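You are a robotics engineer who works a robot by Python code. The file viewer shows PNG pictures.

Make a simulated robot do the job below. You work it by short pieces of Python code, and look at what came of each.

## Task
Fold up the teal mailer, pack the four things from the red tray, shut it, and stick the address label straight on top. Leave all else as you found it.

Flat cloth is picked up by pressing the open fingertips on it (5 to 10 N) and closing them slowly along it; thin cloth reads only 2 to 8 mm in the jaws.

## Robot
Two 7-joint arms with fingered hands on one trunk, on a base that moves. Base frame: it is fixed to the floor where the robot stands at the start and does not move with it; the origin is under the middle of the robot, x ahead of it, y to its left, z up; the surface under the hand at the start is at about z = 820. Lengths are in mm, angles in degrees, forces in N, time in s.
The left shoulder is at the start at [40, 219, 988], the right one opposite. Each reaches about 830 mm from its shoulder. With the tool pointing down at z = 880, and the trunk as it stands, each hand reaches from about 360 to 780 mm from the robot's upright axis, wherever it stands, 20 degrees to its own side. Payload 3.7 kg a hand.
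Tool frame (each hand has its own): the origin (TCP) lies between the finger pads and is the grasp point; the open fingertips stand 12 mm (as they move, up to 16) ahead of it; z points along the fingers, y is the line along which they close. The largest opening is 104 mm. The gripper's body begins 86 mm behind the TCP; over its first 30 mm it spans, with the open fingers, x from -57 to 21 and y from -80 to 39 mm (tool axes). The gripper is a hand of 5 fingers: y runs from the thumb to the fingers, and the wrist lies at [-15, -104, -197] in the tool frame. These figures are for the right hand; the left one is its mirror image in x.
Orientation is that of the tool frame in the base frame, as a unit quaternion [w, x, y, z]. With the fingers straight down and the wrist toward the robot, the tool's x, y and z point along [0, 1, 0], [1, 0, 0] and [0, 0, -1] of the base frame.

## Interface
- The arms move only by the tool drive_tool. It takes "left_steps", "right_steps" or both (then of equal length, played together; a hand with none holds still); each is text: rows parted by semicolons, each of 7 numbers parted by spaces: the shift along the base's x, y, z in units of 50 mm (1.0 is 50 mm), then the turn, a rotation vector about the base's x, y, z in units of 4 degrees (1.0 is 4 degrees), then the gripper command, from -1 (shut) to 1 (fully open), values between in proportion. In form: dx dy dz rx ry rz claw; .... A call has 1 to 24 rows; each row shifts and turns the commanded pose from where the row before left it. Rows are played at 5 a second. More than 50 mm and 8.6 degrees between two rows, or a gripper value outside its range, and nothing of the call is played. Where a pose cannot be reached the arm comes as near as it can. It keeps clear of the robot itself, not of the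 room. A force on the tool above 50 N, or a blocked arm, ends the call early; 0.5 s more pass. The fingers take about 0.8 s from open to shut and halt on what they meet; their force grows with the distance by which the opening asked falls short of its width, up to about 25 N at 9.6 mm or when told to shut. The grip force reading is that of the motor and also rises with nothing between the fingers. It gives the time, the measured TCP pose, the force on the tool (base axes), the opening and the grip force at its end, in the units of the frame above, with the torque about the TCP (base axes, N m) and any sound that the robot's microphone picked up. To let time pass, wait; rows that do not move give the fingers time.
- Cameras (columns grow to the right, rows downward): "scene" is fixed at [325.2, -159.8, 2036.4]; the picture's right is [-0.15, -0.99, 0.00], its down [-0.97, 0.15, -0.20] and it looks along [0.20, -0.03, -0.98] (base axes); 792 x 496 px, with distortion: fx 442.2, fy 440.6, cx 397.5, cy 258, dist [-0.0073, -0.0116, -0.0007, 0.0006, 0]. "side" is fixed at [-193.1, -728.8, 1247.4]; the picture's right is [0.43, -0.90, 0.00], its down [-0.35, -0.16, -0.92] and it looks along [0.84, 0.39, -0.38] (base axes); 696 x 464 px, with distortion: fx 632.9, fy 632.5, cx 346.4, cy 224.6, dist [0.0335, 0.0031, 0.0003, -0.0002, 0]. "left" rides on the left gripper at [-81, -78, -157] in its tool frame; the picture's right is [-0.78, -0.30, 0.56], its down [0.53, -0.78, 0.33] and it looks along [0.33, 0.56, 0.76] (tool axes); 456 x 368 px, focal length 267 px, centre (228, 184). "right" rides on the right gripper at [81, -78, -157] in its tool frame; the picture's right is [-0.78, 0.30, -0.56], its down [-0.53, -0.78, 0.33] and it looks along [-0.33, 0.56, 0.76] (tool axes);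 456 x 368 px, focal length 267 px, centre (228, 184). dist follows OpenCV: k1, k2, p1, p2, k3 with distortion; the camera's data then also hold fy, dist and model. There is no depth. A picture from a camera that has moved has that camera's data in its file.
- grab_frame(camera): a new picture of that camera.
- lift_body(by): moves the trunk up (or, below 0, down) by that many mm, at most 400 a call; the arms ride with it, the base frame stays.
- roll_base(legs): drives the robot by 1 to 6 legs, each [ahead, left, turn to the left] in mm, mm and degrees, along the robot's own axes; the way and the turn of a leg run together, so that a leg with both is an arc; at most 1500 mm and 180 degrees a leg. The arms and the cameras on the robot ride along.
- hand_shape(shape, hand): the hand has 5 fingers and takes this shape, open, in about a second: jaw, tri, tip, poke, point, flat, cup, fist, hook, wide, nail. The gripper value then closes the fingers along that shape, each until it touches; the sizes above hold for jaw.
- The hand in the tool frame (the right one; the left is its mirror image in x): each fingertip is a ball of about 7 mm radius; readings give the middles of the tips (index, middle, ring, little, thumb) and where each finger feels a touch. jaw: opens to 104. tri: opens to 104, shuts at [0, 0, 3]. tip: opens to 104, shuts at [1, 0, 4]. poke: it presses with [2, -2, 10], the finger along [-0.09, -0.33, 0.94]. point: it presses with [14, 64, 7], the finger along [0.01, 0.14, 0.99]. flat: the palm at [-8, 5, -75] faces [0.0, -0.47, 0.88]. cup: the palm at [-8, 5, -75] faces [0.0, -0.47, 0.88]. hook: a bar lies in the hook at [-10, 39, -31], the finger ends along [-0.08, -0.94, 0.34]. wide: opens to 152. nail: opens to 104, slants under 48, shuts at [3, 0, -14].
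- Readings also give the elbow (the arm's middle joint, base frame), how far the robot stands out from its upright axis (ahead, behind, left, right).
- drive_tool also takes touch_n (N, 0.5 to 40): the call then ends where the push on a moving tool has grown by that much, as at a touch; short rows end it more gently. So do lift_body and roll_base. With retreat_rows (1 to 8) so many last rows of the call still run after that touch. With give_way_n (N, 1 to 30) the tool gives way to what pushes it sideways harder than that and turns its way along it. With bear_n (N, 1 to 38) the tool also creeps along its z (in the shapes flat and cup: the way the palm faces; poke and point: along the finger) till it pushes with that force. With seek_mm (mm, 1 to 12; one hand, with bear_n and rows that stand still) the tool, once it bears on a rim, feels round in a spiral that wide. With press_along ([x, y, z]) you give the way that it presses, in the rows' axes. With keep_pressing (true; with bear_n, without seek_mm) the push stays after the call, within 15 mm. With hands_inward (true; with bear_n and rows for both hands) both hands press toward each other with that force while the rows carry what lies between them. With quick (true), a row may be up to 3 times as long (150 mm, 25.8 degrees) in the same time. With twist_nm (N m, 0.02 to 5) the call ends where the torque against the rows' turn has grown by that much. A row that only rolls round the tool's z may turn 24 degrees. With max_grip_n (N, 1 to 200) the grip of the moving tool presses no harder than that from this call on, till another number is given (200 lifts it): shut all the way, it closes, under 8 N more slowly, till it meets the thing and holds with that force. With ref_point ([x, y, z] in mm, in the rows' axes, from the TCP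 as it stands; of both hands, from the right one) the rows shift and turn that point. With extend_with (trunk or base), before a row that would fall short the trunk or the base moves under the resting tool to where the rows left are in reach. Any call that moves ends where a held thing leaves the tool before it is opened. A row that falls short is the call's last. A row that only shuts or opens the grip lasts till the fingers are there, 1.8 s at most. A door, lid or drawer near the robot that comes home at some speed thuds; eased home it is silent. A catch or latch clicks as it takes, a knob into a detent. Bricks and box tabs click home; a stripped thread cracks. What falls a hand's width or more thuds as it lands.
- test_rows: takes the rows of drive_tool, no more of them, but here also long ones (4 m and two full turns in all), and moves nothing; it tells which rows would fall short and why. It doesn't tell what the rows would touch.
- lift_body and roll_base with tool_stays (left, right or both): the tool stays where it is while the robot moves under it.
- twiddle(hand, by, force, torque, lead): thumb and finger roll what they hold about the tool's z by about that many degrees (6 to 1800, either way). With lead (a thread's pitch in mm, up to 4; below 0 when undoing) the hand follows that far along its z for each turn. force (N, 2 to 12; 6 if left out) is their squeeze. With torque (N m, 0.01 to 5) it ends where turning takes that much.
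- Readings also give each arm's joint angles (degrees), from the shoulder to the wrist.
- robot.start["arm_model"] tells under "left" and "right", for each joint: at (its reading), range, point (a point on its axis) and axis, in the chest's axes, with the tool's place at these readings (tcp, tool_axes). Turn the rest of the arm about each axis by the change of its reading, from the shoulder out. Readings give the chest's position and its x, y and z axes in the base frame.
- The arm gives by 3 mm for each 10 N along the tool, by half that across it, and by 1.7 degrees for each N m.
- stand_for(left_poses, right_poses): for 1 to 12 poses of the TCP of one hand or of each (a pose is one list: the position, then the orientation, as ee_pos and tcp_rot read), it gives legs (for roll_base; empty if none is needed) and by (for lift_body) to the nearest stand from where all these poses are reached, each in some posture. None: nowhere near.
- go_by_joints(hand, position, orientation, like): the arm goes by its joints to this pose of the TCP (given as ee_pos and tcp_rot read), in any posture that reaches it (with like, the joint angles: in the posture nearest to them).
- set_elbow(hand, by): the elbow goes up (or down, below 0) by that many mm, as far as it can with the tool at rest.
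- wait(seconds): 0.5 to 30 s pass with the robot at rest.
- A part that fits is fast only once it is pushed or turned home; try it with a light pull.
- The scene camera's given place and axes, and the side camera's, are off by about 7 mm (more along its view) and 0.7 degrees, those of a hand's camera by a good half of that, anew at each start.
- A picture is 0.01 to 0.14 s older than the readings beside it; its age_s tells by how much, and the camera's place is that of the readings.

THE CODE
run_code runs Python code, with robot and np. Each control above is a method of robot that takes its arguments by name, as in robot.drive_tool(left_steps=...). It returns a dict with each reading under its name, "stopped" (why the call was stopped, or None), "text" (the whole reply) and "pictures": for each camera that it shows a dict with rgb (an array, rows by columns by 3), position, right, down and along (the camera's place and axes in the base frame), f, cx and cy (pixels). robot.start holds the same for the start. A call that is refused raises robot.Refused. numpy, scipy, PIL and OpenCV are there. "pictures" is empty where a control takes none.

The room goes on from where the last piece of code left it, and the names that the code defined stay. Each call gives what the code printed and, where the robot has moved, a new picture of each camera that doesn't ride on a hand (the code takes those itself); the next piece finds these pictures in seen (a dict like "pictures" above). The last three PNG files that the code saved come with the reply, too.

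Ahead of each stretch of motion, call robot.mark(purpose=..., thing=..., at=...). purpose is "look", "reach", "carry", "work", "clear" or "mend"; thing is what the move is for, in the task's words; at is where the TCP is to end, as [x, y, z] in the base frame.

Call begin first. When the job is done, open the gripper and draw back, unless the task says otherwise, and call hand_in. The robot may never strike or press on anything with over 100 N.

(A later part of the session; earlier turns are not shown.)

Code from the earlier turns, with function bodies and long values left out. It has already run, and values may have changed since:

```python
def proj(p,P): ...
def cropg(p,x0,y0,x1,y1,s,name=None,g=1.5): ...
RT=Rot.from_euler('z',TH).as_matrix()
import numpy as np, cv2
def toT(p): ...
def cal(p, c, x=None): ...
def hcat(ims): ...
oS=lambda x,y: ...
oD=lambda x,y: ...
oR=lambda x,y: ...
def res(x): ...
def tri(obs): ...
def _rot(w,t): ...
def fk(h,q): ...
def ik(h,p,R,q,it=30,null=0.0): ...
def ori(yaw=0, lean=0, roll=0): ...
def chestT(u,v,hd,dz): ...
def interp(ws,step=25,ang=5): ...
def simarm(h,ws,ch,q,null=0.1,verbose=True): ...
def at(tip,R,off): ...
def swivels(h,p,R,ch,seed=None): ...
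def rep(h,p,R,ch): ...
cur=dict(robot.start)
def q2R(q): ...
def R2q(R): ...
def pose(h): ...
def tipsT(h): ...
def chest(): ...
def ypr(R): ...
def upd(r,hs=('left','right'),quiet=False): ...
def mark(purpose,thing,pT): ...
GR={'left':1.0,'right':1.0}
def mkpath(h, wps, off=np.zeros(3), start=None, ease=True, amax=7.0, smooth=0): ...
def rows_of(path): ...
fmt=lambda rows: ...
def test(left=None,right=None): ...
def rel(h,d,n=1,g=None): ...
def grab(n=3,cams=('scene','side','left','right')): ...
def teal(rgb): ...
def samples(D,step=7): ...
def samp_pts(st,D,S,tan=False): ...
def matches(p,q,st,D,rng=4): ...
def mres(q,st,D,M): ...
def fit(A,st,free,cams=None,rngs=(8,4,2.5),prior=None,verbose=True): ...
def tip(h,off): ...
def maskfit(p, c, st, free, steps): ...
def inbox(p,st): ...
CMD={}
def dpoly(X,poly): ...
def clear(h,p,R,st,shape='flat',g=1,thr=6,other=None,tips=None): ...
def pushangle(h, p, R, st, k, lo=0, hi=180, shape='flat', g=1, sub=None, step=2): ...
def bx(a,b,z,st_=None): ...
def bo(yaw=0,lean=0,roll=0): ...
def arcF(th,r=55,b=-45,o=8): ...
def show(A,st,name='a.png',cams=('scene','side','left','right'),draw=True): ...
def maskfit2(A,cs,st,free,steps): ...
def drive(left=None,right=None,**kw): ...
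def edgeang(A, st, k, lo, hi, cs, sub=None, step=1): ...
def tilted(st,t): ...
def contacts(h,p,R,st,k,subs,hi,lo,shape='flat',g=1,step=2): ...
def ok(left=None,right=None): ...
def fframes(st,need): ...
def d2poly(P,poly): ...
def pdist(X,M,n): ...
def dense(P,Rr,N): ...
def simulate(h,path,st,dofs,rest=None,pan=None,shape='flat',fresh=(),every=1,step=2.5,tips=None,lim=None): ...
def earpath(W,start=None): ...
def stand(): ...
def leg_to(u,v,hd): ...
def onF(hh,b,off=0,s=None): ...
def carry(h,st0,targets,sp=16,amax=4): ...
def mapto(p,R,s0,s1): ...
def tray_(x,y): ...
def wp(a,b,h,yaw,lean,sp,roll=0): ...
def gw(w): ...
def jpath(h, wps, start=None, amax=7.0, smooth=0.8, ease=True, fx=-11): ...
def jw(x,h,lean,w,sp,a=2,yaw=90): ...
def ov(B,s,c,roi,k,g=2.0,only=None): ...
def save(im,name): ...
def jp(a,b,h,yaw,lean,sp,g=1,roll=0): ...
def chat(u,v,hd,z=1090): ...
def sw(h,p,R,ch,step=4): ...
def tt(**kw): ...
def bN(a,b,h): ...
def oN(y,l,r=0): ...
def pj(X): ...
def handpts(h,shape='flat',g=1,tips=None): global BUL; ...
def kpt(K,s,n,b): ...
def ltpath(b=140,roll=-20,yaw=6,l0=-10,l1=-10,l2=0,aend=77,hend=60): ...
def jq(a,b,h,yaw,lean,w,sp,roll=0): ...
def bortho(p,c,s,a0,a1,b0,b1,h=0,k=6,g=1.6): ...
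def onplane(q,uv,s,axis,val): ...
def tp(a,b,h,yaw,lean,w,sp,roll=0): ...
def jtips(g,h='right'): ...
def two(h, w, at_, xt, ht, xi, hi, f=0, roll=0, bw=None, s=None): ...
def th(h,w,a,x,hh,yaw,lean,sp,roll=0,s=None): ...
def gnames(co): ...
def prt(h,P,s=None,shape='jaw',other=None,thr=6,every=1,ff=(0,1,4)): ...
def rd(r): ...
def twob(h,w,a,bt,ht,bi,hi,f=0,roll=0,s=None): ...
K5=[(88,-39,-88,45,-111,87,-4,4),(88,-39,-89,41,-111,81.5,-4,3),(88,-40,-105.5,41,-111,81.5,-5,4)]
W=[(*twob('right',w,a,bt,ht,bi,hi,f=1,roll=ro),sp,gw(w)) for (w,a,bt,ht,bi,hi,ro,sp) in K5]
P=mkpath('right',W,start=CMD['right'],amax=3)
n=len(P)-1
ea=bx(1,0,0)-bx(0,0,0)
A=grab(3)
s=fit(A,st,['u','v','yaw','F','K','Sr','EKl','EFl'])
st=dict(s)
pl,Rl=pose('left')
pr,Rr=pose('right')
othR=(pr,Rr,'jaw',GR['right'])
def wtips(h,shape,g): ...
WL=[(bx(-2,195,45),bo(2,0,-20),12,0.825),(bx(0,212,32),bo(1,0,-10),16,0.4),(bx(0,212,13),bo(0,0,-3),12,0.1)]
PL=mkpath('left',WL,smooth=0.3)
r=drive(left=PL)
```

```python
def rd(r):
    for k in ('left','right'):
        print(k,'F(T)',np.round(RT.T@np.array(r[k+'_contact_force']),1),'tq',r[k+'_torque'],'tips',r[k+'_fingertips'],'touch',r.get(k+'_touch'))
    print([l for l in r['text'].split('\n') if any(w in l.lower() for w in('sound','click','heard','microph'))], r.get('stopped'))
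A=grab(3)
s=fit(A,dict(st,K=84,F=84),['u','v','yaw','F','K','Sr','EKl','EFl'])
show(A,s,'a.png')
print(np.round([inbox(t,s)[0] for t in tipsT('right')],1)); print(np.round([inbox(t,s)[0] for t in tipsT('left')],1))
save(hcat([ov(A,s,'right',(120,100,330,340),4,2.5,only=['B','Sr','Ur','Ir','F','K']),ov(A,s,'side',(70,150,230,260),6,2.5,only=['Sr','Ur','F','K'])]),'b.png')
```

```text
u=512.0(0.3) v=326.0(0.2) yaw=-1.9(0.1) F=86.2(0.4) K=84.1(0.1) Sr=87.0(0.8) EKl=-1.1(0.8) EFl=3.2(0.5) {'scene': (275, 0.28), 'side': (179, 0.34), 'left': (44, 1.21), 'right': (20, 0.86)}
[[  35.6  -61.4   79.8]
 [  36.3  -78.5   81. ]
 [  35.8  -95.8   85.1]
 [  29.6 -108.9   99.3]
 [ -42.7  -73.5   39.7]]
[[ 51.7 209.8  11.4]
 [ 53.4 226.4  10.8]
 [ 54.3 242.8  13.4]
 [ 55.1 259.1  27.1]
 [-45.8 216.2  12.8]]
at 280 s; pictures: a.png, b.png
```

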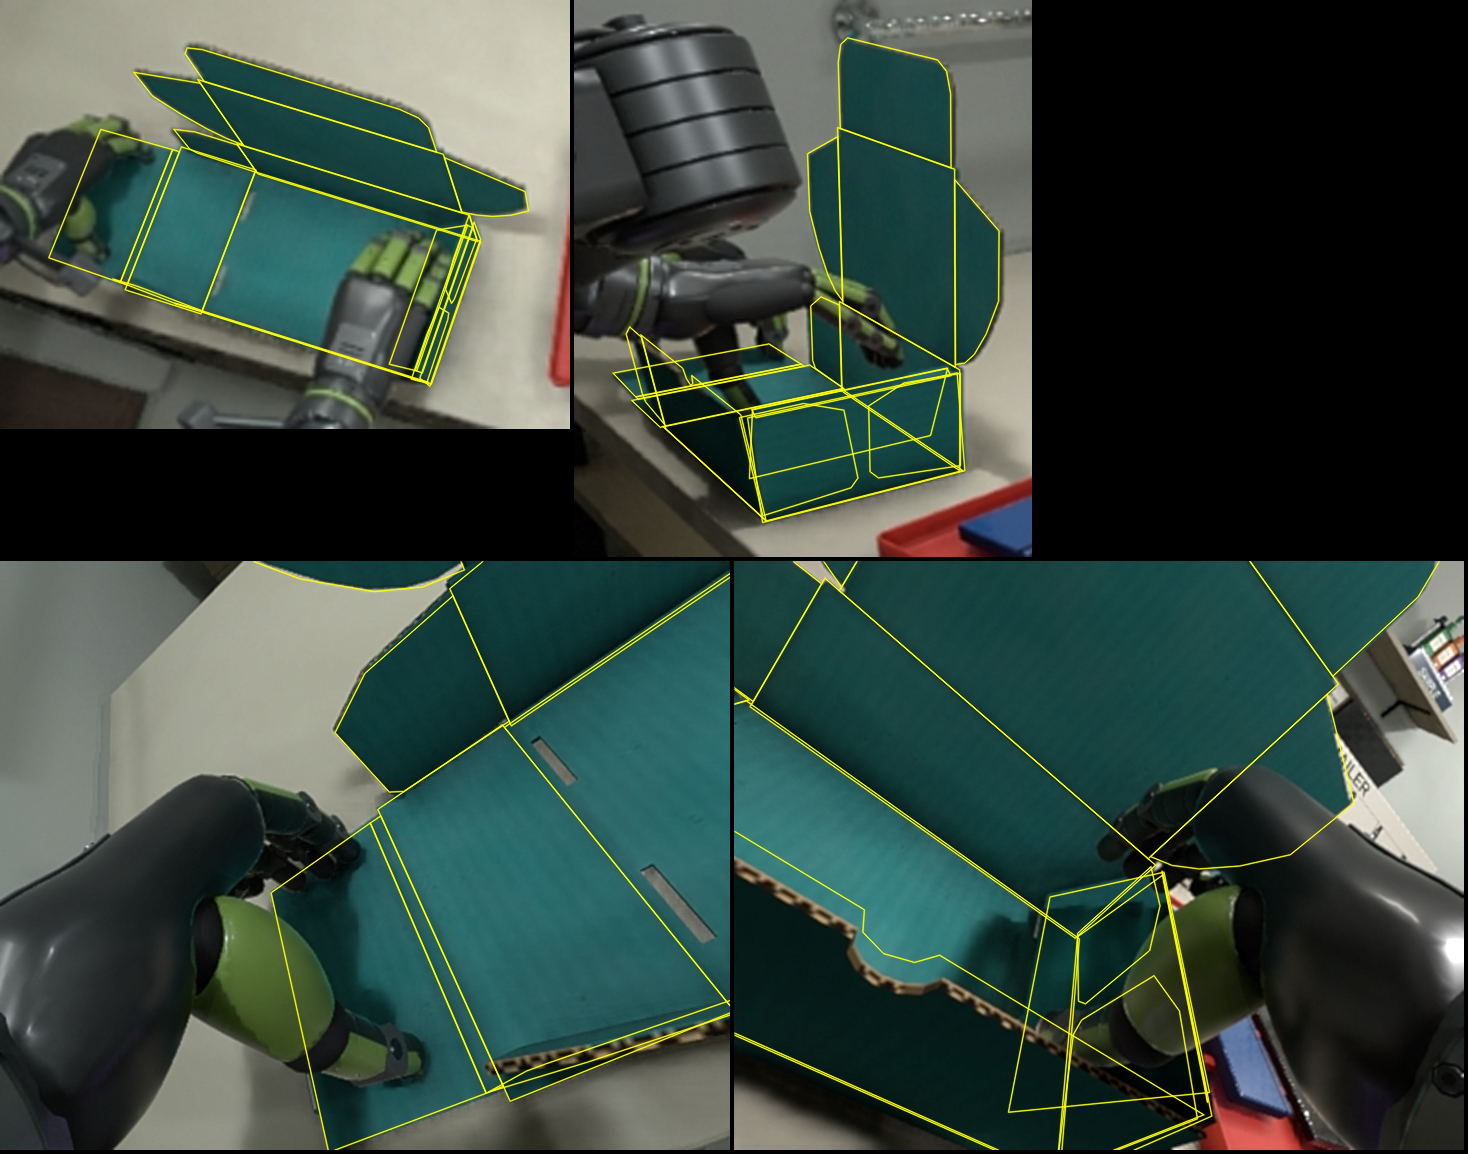

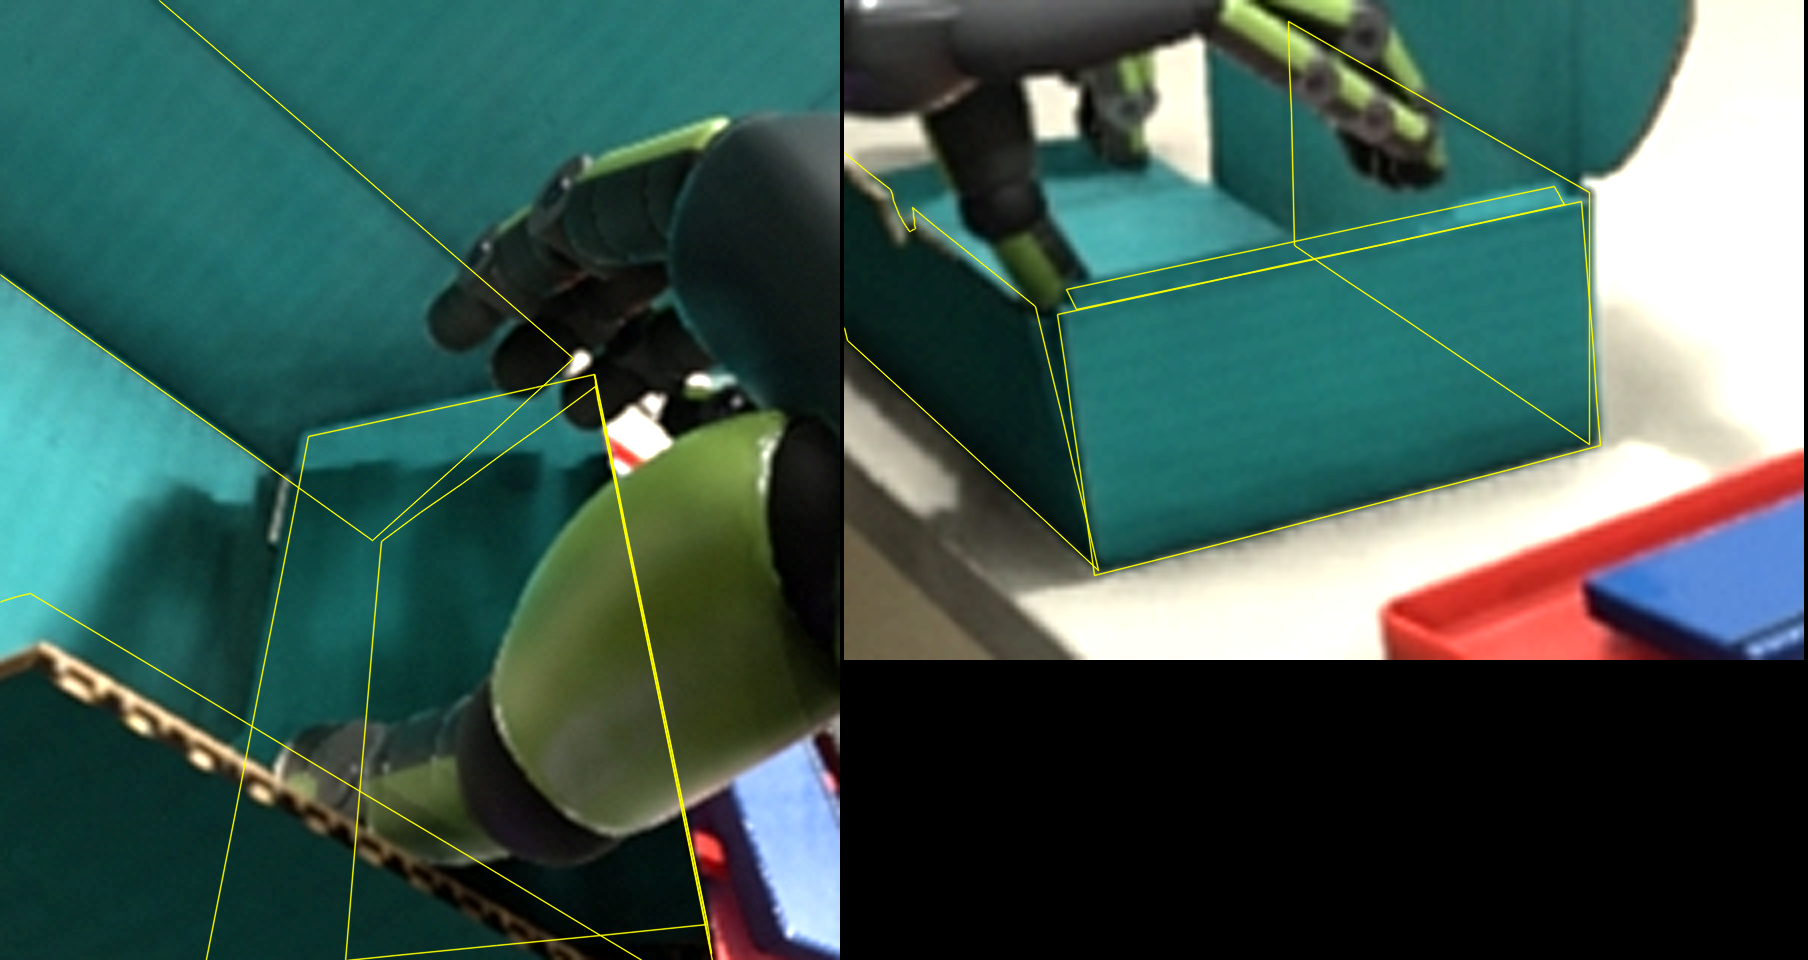

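```python
pl,Rl=pose('left')
r=drive(left=[(pl,Rl,GR['left'])]*6,bear_n=14,keep_pressing=True)
rd(r)
A=grab(3)
s=fit(A,dict(s,F=83),['u','v','yaw','F','K','Sr','EKl','EFl'])
print(np.round([inbox(t,s)[0] for t in tipsT('right')],1)); print(np.round([inbox(t,s)[0] for t in tipsT('left')],1))
s.update(Ur=55,Ir=90)
save(hcat([ov(A,s,'right',(120,100,330,340),4,2.5,only=['B','Sr','Ur','Ir','F','K']),ov(A,s,'side',(70,150,230,260),6,2.5,only=['Sr','Ur','F','K','EFr','EKr'])]),'b.png')
```

```text
t=281.1  {'left_mean force': [-1.54, 0.66, 10.66], 'left_still pressing with': 14, 'left_touch': [None, [13.9, 46.9, 12.3], None, None, [3.2, -56.2, 10.4]], 'right_mean force': [0.65, 0.66, 0.18], 'right_touch': [None, None, None, None, [-4.6, -48.7, 11.3]], "left joints allow a turn about the tool's z of": [60.0, -120.0]}
  l p [524.9 540.8 835.1] ypr [-2.7  1.4 -2.8] F [-3.2 -0.5 15.8] w 84.2 g 0.0 elb [ 135.  639. 1026.] q [72, 47, -73, 77, 69, -54, 19]
left F(T) [-3.2 -0.5 15.8] tq [0.05, -0.33, 0.1] tips [[-6.1, 49.0, 4.4], [10.9, 47.0, 4.8], [27.5, 49.5, 0.0], [43.0, 50.0, -14.5], [0.0, -51.5, 3.1]] touch [None, [13.9, 46.9, 12.3], None, None, [3.2, -56.2, 10.4]]
right F(T) [0.6 1.4 0.5] tq [0.04, -0.03, -0.02] tips [[6.5, 43.5, 3.9], [-10.6, 43.8, 4.1], [-28.2, 44.2, 1.2], [-42.1, 44.6, -13.5], [-0.5, -44.9, 2.9]] touch [None, None, None, None, [-4.6, -48.7, 11.3]]
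[] None
u=512.0(0.3) v=325.8(0.2) yaw=-2.0(0.1) F=85.9(0.4) K=84.1(0.1) Sr=85.9(0.7) EKl=-2.1(1.0) EFl=1.6(0.6) {'scene': (257, 0.25), 'side': (177, 0.38), 'left': (41, 1.11), 'right': (22, 1.07)}
[[  36.5  -62.    81.3]
 [  37.3  -79.1   82.6]
 [  36.7  -96.4   86.7]
 [  30.4 -109.4  100.9]
 [ -41.6  -74.2   41. ]]
[[ 54.4 208.4  10.2]
 [ 52.7 225.4   8.9]
 [ 55.3 242.2  12.9]
 [ 55.7 258.4  26.6]
 [-46.  215.8   8.8]]
at 281 s; pictures: scene, side, b.png
```

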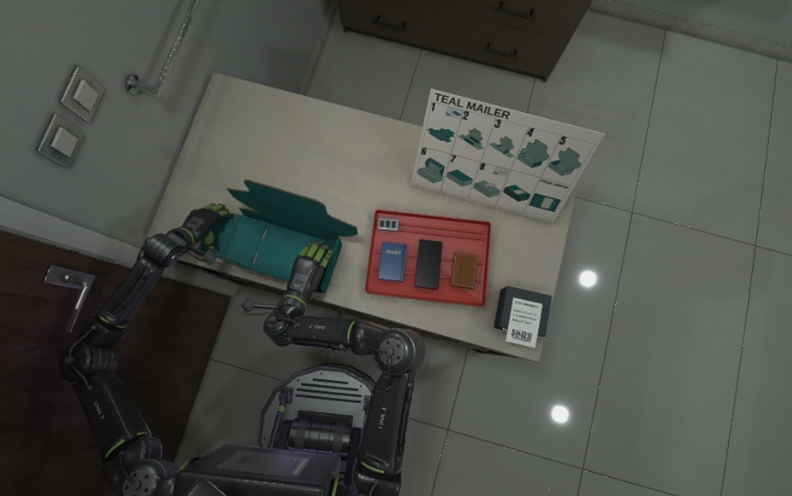

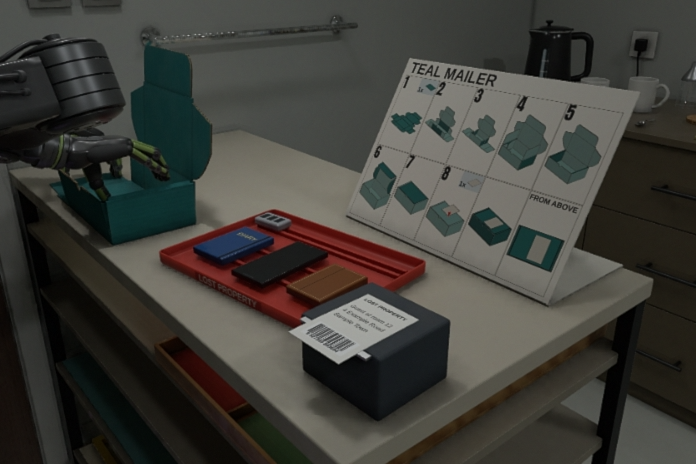

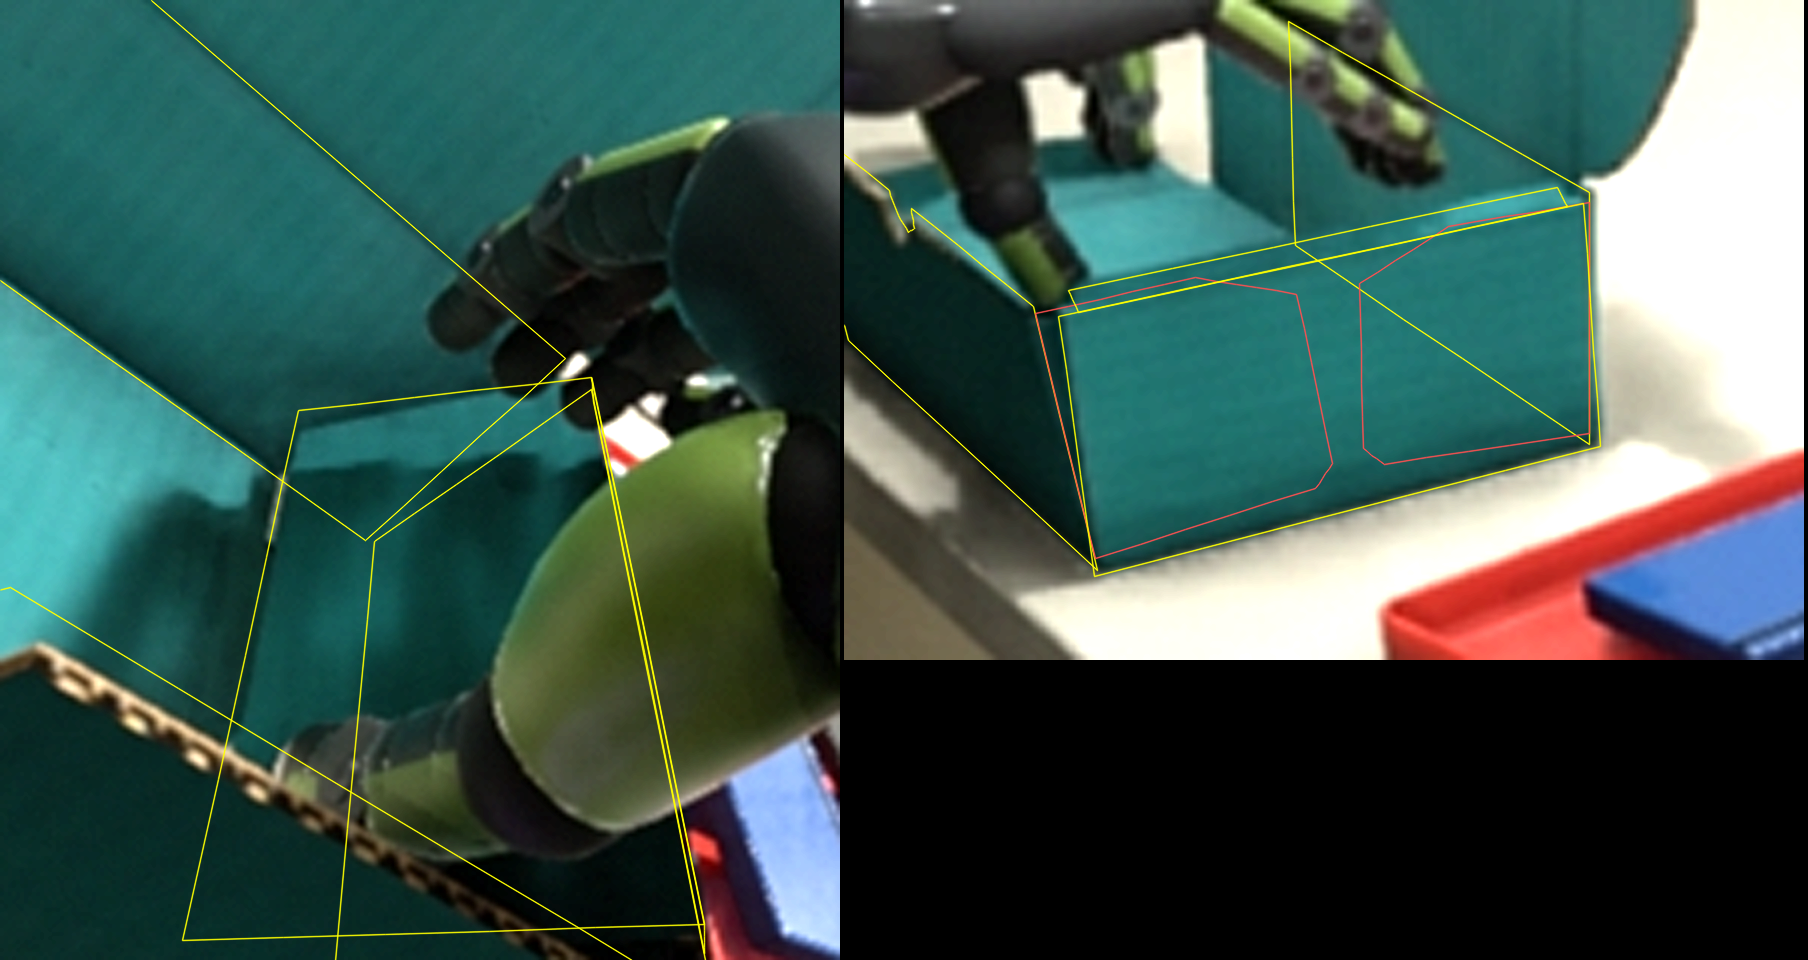

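```python
st=dict(s); st.update(F=84,Sr=89,Ur=62,Ir=118)
pl,Rl=pose('left'); oth=(pl,Rl,'wide',GR['left'])
print(CMD['right'][0]-pose('right')[0])
K5=[(90,-41,-80,43,-85,92,-5,7),(90,-40,-96,44,-103,94,-5,7),(90,-40,-104,44,-111,93,-5,4)]
W=[(*twob('right',w,a,bt,ht,bi,hi,f=1,roll=ro),sp,gw(w)) for (w,a,bt,ht,bi,hi,ro,sp) in K5]
P=mkpath('right',W,start=CMD['right'],amax=3,smooth=0.3)
prt('right',P,other=oth,ff=(0,1,2,4))
assert ok(right=P)
mark('work','right inner side wall of the mailer',P[-1][0])
r=drive(right=P); rd(r)
A=grab(3)
s=fit(A,st,['u','v','yaw','F','K','Sr'])
print(np.round([inbox(t,s)[0] for t in tipsT('right')],1))
save(hcat([ov(A,s,'right',(120,100,330,340),4,2.5,only=['B','Sr','Ur','Ir','F','K']),ov(A,s,'side',(70,150,230,260),6,2.5,only=['Sr','Ur','F','K'])]),'b.png')
show(A,s,'a.png',draw=False)
```

```text
[ 0.2 -0.2 -0.9]
[ 2. 28. -5.] i[ 37 -63  81] m[ 37 -80  82] r[ 37 -96  87] t[-41 -74  41] {}
[ 2. 29. -5.] i[ 36 -64  83] m[ 37 -81  84] r[ 36 -97  89] t[-41 -75  41] {}
[ 2. 32. -5.] i[ 35 -67  88] m[ 36 -84  89] r[  35 -100   94] t[-41 -78  42] {}
[ 2. 34. -5.] i[ 34 -71  92] m[ 35 -88  92] r[  34 -104   97] t[-41 -82  43] {}
[ 2. 34. -5.] i[ 35 -77  92] m[ 35 -94  93] r[  34 -111   98] t[-40 -88  44] {}
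[ 1. 34. -5.] i[ 35 -84  93] m[  35 -101   94] r[  34 -118   99] t[-40 -94  44] {}
[ 1. 34. -5.] i[ 35 -89  93] m[  36 -106   94] r[  34 -122   99] t[-40 -99  44] {'EFr': 'thumb0:4', 'Ir': 'thumb0:2'}
[ 1. 34. -5.] i[ 35 -92  93] m[  36 -109   93] r[  35 -126   98] t[ -40 -102   44] {'EFr': 'thumb0:1', 'Sr': 'thumb0:5', 'Ur': 'thumb2:5', 'Ir': 'thumb0:-2'}
[ 1. 33. -5.] i[ 35 -94  92] m[  36 -111   93] r[  35 -127   98] t[ -40 -104   44] {'EFr': 'thumb0:-1', 'Sr': 'thumb0:3', 'Ur': 'thumb2:3', 'Ir': 'thumb0:-3'}
t=283.2  {'left_still pressing with': 14, 'left_touch': [None, [15.0, 49.5, 10.9], None, None, [3.9, -55.3, 9.6]], 'right_touch': [None, None, None, None, [-5.9, -49.7, -18.2]], "right joints allow a turn about the tool's z of": [70.0, -90.0]}
  r p [505.4 225.6 893.6] ypr [ 0.9 33.6 -4.7] F [ 0.7  4.3 -1. ] w 74.0 g 0.0 elb [ 347.  -45. 1123.] q [97, 13, -115, 107, 24, -96, 114]
left F(T) [-1.1 -0.8 14.6] tq [0.08, -0.07, 0.05] tips [[-6.5, 45.6, 4.8], [11.6, 49.3, 3.5], [27.5, 49.5, 0.0], [43.0, 50.0, -14.5], [0.2, -49.9, 3.3]] touch [None, [15.0, 49.5, 10.9], None, None, [3.9, -55.3, 9.6]]
right F(T) [ 0.7  4.3 -1. ] tq [0.05, -0.09, -0.18] tips [[6.1, 44.2, 3.6], [-10.6, 43.8, 4.1], [-27.7, 44.9, 0.5], [-43.2, 42.2, -12.4], [2.1, -44.5, 2.9]] touch [None, None, None, None, [-5.9, -49.7, -18.2]]
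[] None
u=513.4(0.3) v=326.1(0.3) yaw=-1.5(0.1) F=86.3(0.3) K=84.0(0.1) Sr=87.7(0.4) {'scene': (217, 0.23), 'side': (139, 0.46), 'left': (32, 1.26), 'right': (25, 0.48)}
[[  33.3  -93.3   92.6]
 [  33.2 -110.    93.1]
 [  32.1 -126.8   97.9]
 [  22.6 -141.6  108.2]
 [ -40.9 -100.3   44.4]]
at 283 s; pictures: scene, side, b.png, a.png
```

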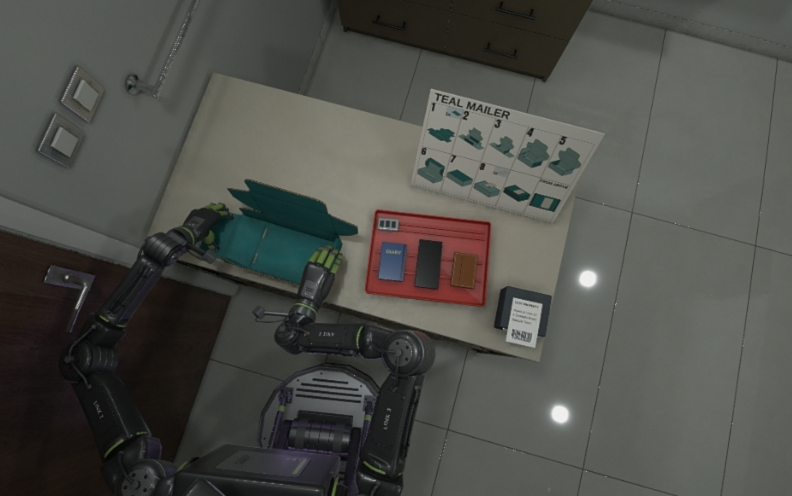

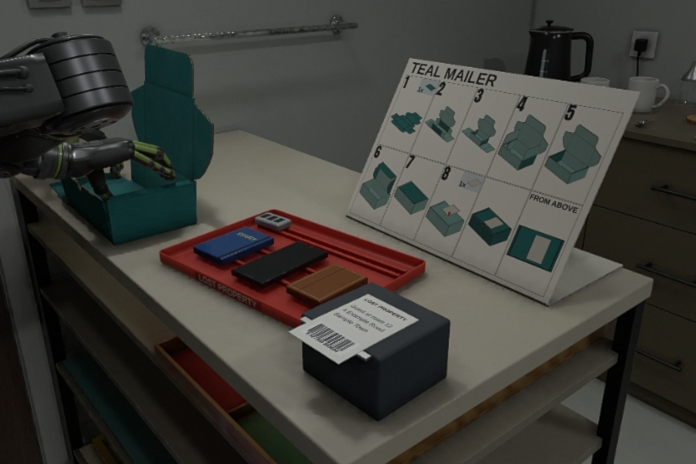

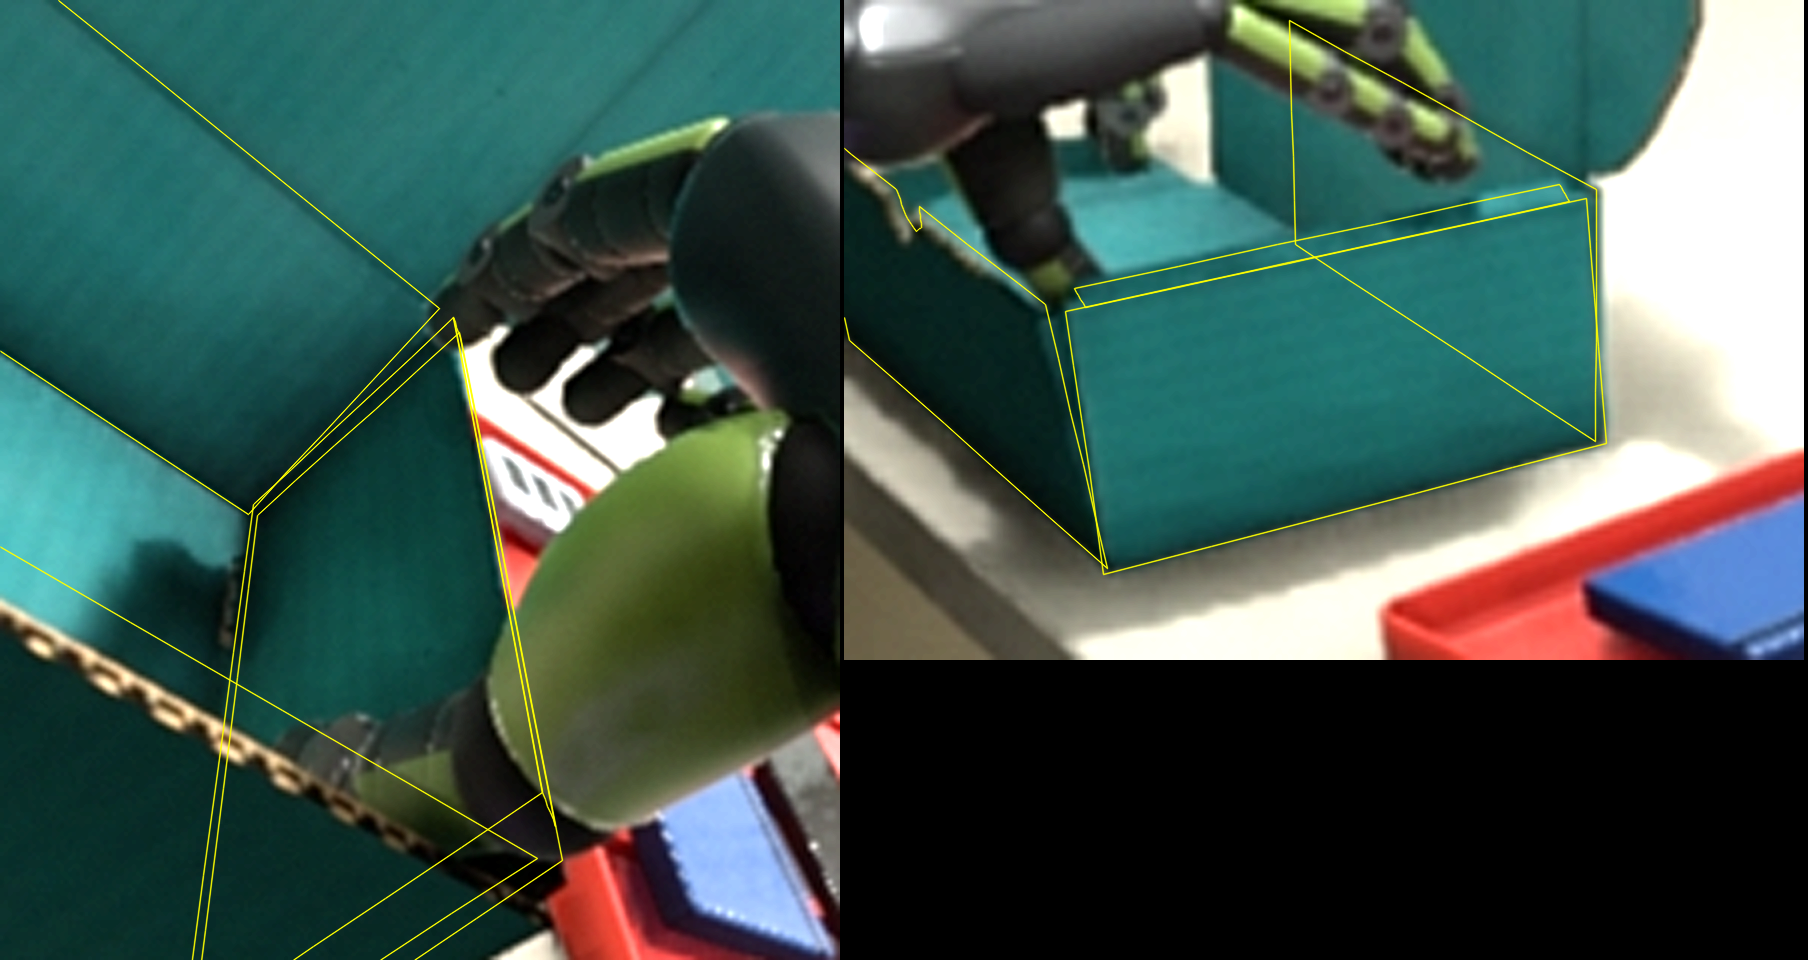

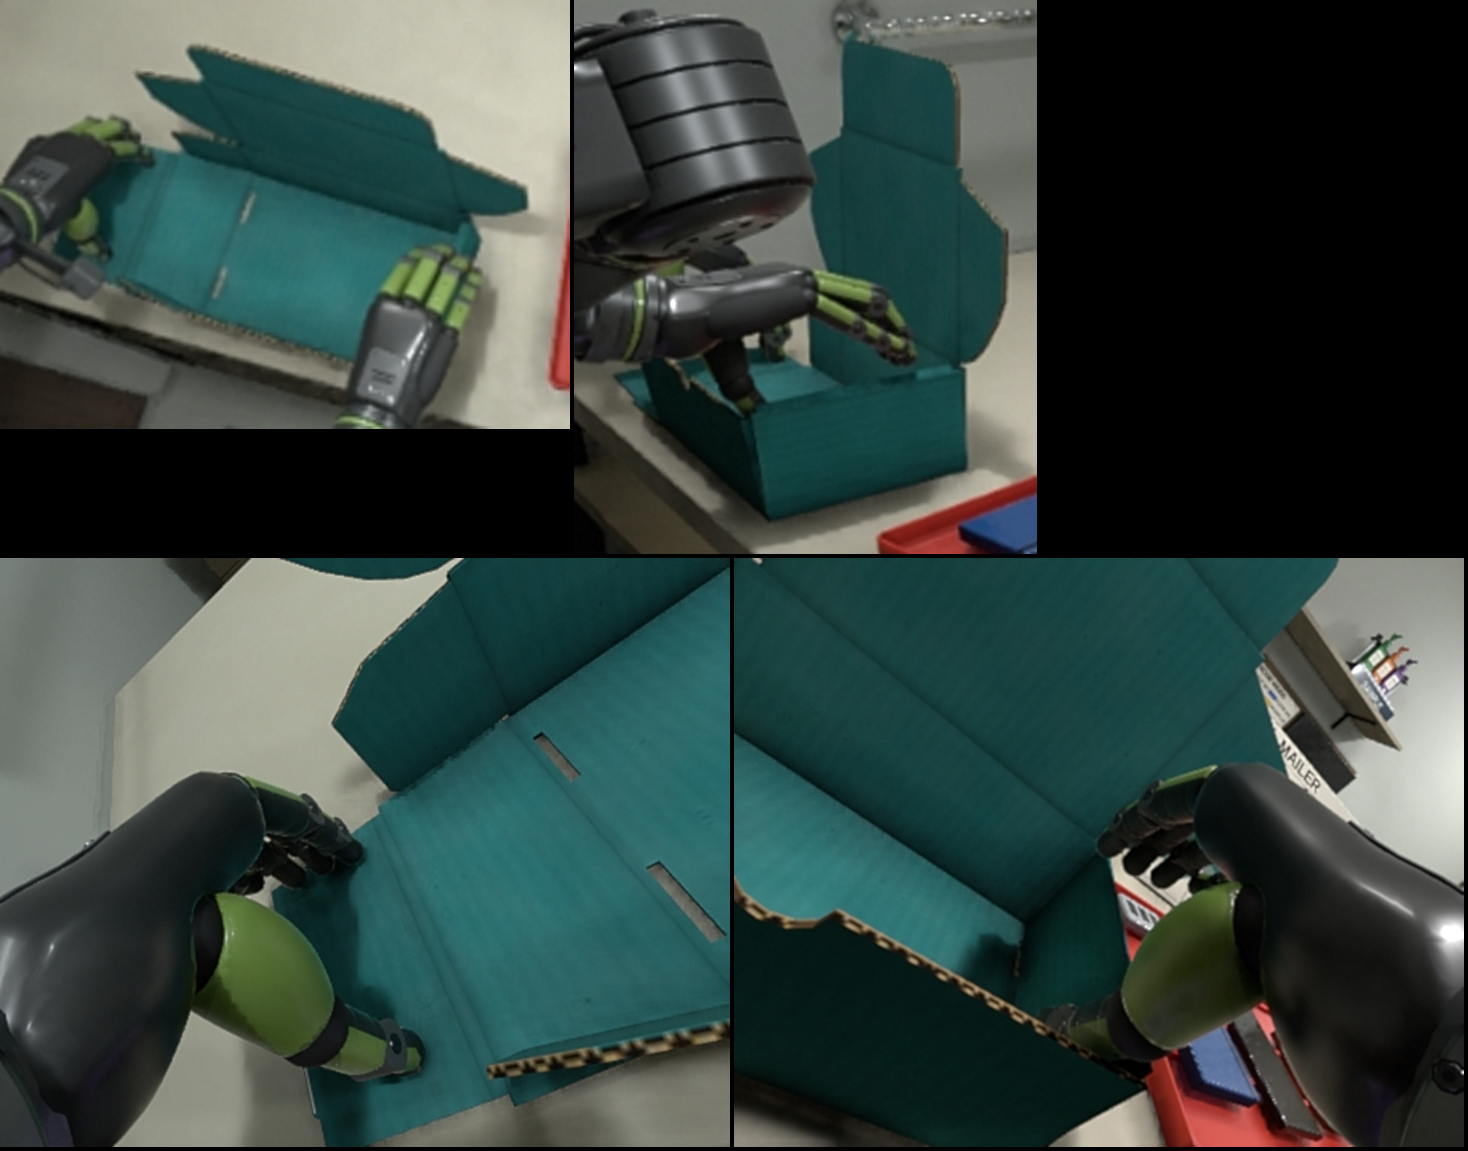

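```python
pr,Rr=pose('right'); c_=pr+Rr@np.array(cur['right_touch'][4]) if 'right_touch' in cur else None
print(np.round(inbox(pr+Rr@np.array([-5.9,-49.7,-18.2]),s),1))
B=grab(8,cams=('right','side'))
im=cropg(B['right'],160,205,215,285,12,None,4.0).copy(); q=cal(B['right'],'right')
im2=im.copy()
def dl(im,q,pts,x0,y0,k,col):
    uv=(proj(q,np.array(pts))+0.5-[x0,y0])*k; cv2.polylines(im,[uv.astype(np.int32)],False,col,1,cv2.LINE_AA)
dl(im2,q,[bx(a,b,1,s) for a,b in((24,-110),(52,-110),(52,-104.5),(24,-104.5),(24,-110))],160,205,12,(255,0,0))
for b in(-100,-95): dl(im2,q,[bx(a,b,1,s) for a in(0,70)],160,205,12,(255,255,0))
save(hcat([im,im2]),'a.png')
save(cropg(B['side'],95,155,205,215,16,None,2.5),'b.png')
```

```text
[[ -56.9 -107.3   59.6]]
at 283 s; pictures: a.png, b.png
```

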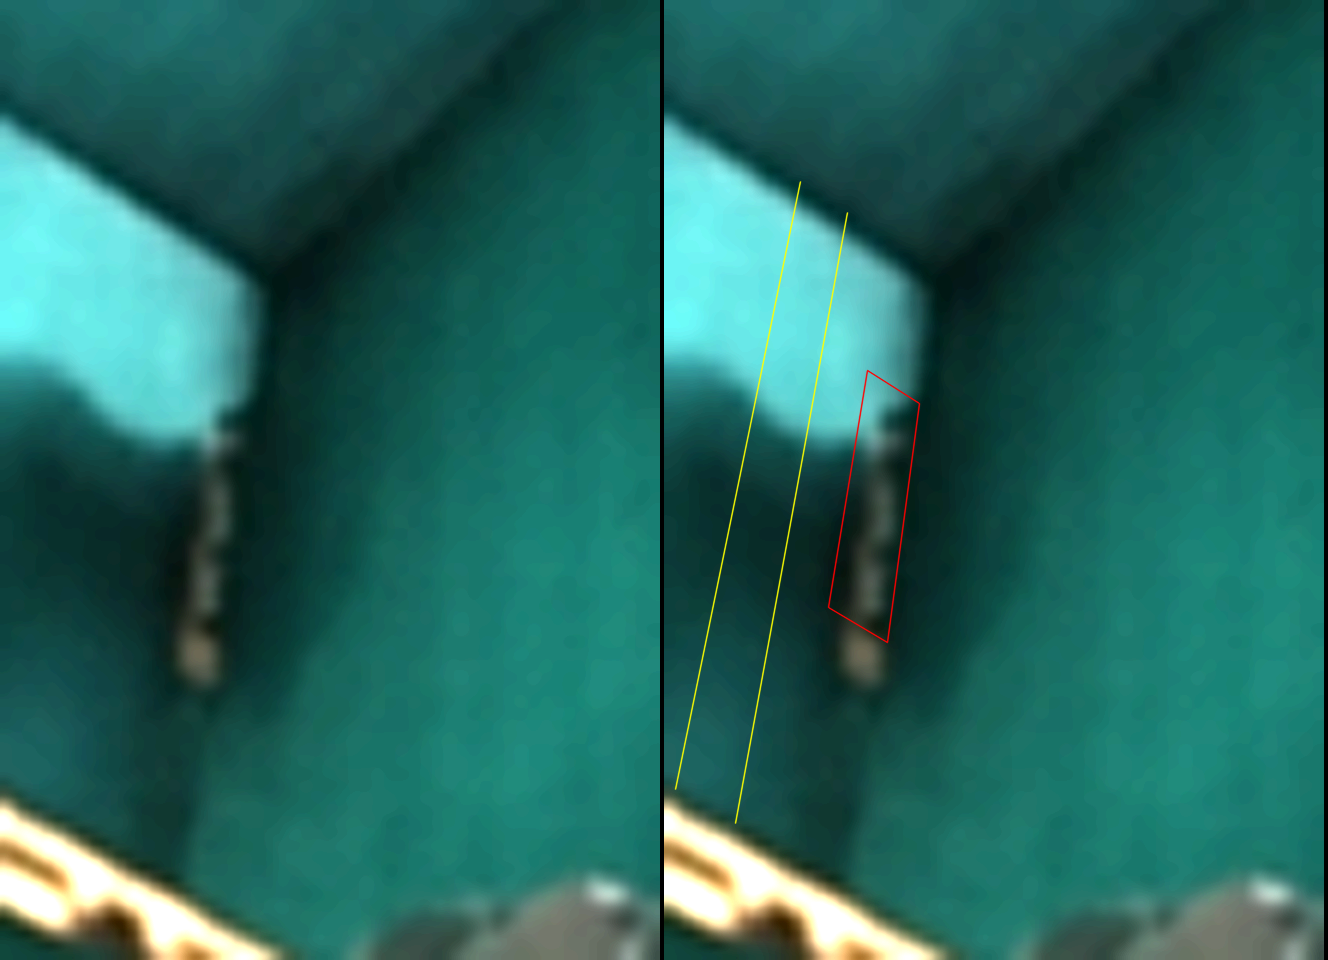

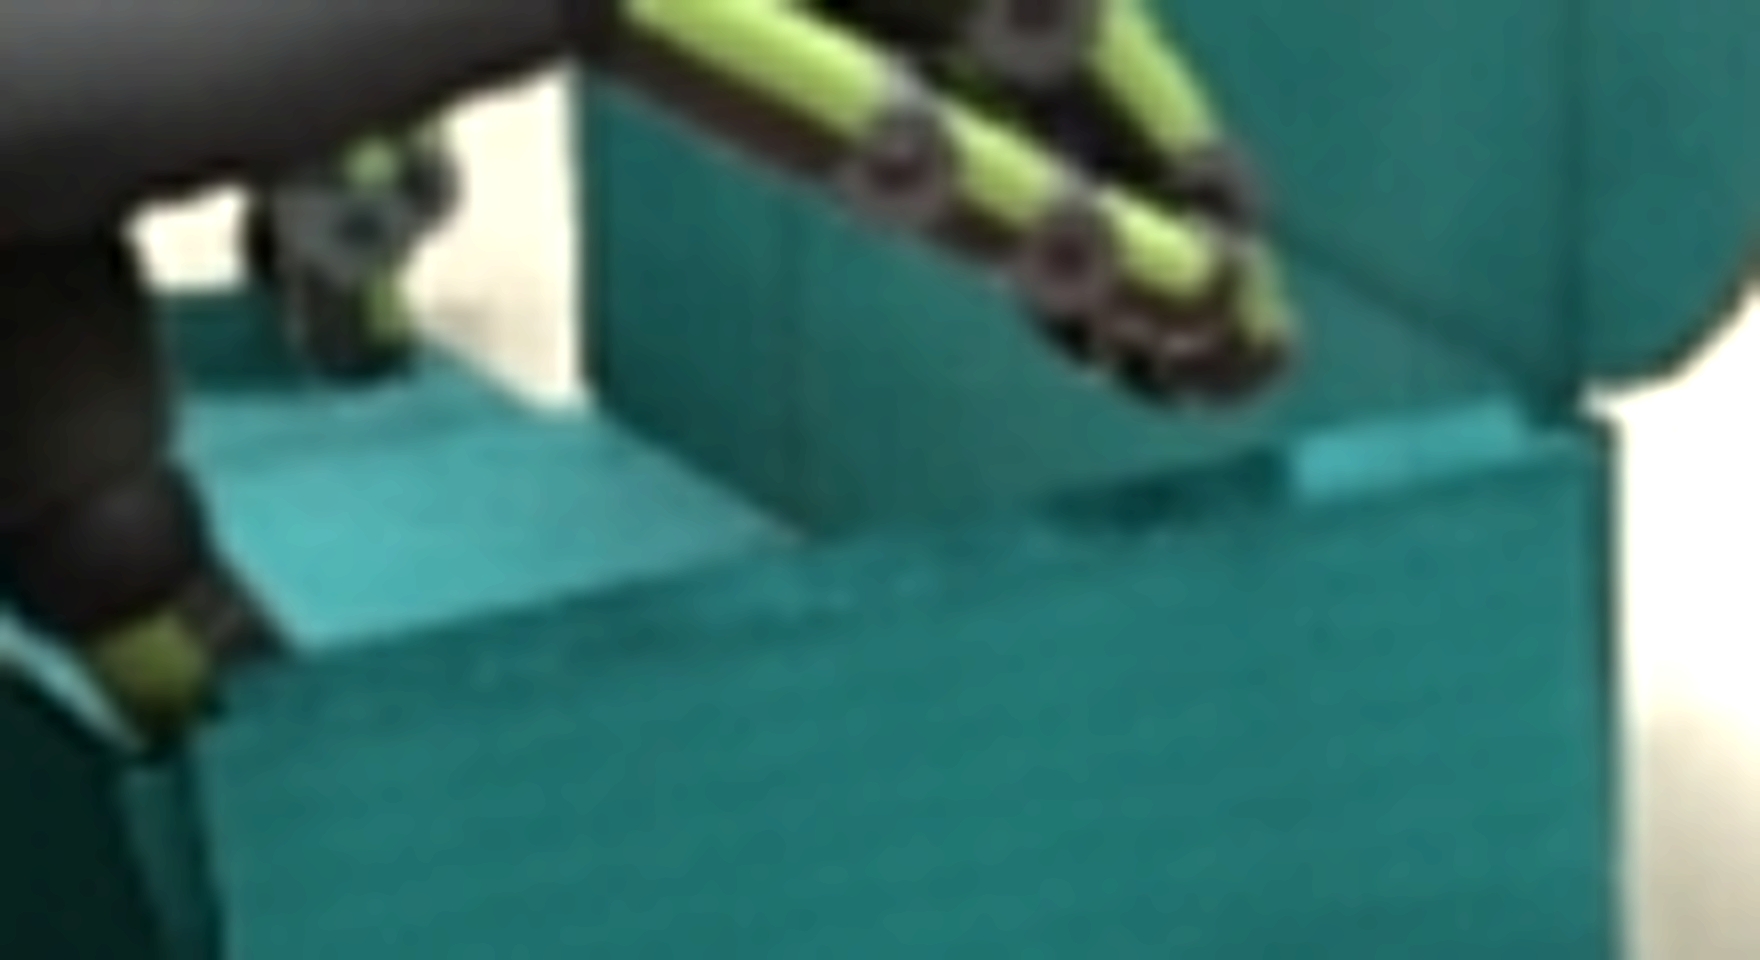

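```python
st=dict(s); 
s9=dict(st,F=90,K=90,Ur=90,Ir=90,Sr=90)
ea=bx(1,0,0)-bx(0,0,0); eb=bx(0,1,0)-bx(0,0,0); ez=np.array([0,0,1.])
pc,Rc_=CMD['right']
for da in (0,8,14,18):
  for dz in (10,20,26):
    print(da,dz,clear('right',pc+ea*da-ez*dz,Rc_,s9,'jaw',GR['right'],12,oth))
```

```text
0 10 {'F': 'thumb3:-3', 'EFr': 'thumb0:-1', 'EKr': 'mid0:6', 'Sr': 'mid0:1', 'Ur': 'mid0:1', 'Ir': 'thumb0:-5'}
0 20 {'F': 'thumb4:-10', 'EFr': 'thumb0:-1', 'EKr': 'mid0:-4', 'Sr': 'mid0:-6', 'Ur': 'mid0:-6', 'Ir': 'thumb0:-5'}
0 26 {'base': 'thumb0:12', 'F': 'thumb4:-11', 'EFr': 'thumb0:-1', 'EKr': 'mid0:-6', 'Sr': 'mid0:-6', 'Ur': 'mid1:-3', 'Ir': 'thumb0:-5'}
8 10 {'F': 'thumb4:3', 'EFr': 'thumb0:-1', 'EKr': 'mid0:5', 'Sr': 'mid0:1', 'Ur': 'mid0:1', 'Ir': 'thumb0:-5'}
8 20 {'F': 'thumb4:-3', 'EFr': 'thumb0:-1', 'EKr': 'mid0:-5', 'Sr': 'mid0:-6', 'Ur': 'mid0:-6', 'Ir': 'thumb0:-5'}
8 26 {'base': 'thumb0:12', 'F': 'thumb4:-3', 'EFr': 'thumb0:-1', 'EKr': 'mid0:-6', 'Sr': 'mid0:-6', 'Ur': 'mid1:-3', 'Ir': 'thumb0:-5'}
14 10 {'F': 'thumb4:7', 'EFr': 'thumb0:-1', 'EKr': 'mid0:5', 'Sr': 'mid0:1', 'Ur': 'mid0:1', 'Ir': 'thumb0:-5'}
14 20 {'F': 'thumb4:3', 'EFr': 'thumb0:-1', 'EKr': 'mid0:-5', 'Sr': 'mid0:-6', 'Ur': 'mid0:-6', 'Ir': 'thumb0:-5'}
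14 26 {'base': 'thumb0:12', 'F': 'thumb5:0', 'EFr': 'thumb0:-1', 'EKr': 'mid0:-6', 'Sr': 'mid0:-6', 'Ur': 'mid1:-3', 'Ir': 'thumb0:-5'}
18 10 {'F': 'thumb4:10', 'EFr': 'thumb0:-1', 'EKr': 'mid0:5', 'Wr': 'mid0:12', 'Sr': 'mid0:1', 'Ur': 'mid0:1', 'Ir': 'thumb0:-5'}
18 20 {'F': 'thumb4:7', 'K': 'mid0:12', 'EFr': 'thumb0:-1', 'EKr': 'mid0:-5', 'Sr': 'mid0:-6', 'Ur': 'mid0:-6', 'Ir': 'thumb0:-5'}
18 26 {'base': 'thumb0:12', 'F': 'thumb5:3', 'K': 'mid0:12', 'EFr': 'thumb0:-1', 'EKr': 'mid0:-6', 'Sr': 'mid0:-6', 'Ur': 'mid1:-3', 'Ir': 'thumb0:-5'}
at 283 s; pictures: none, as the robot has not moved
```

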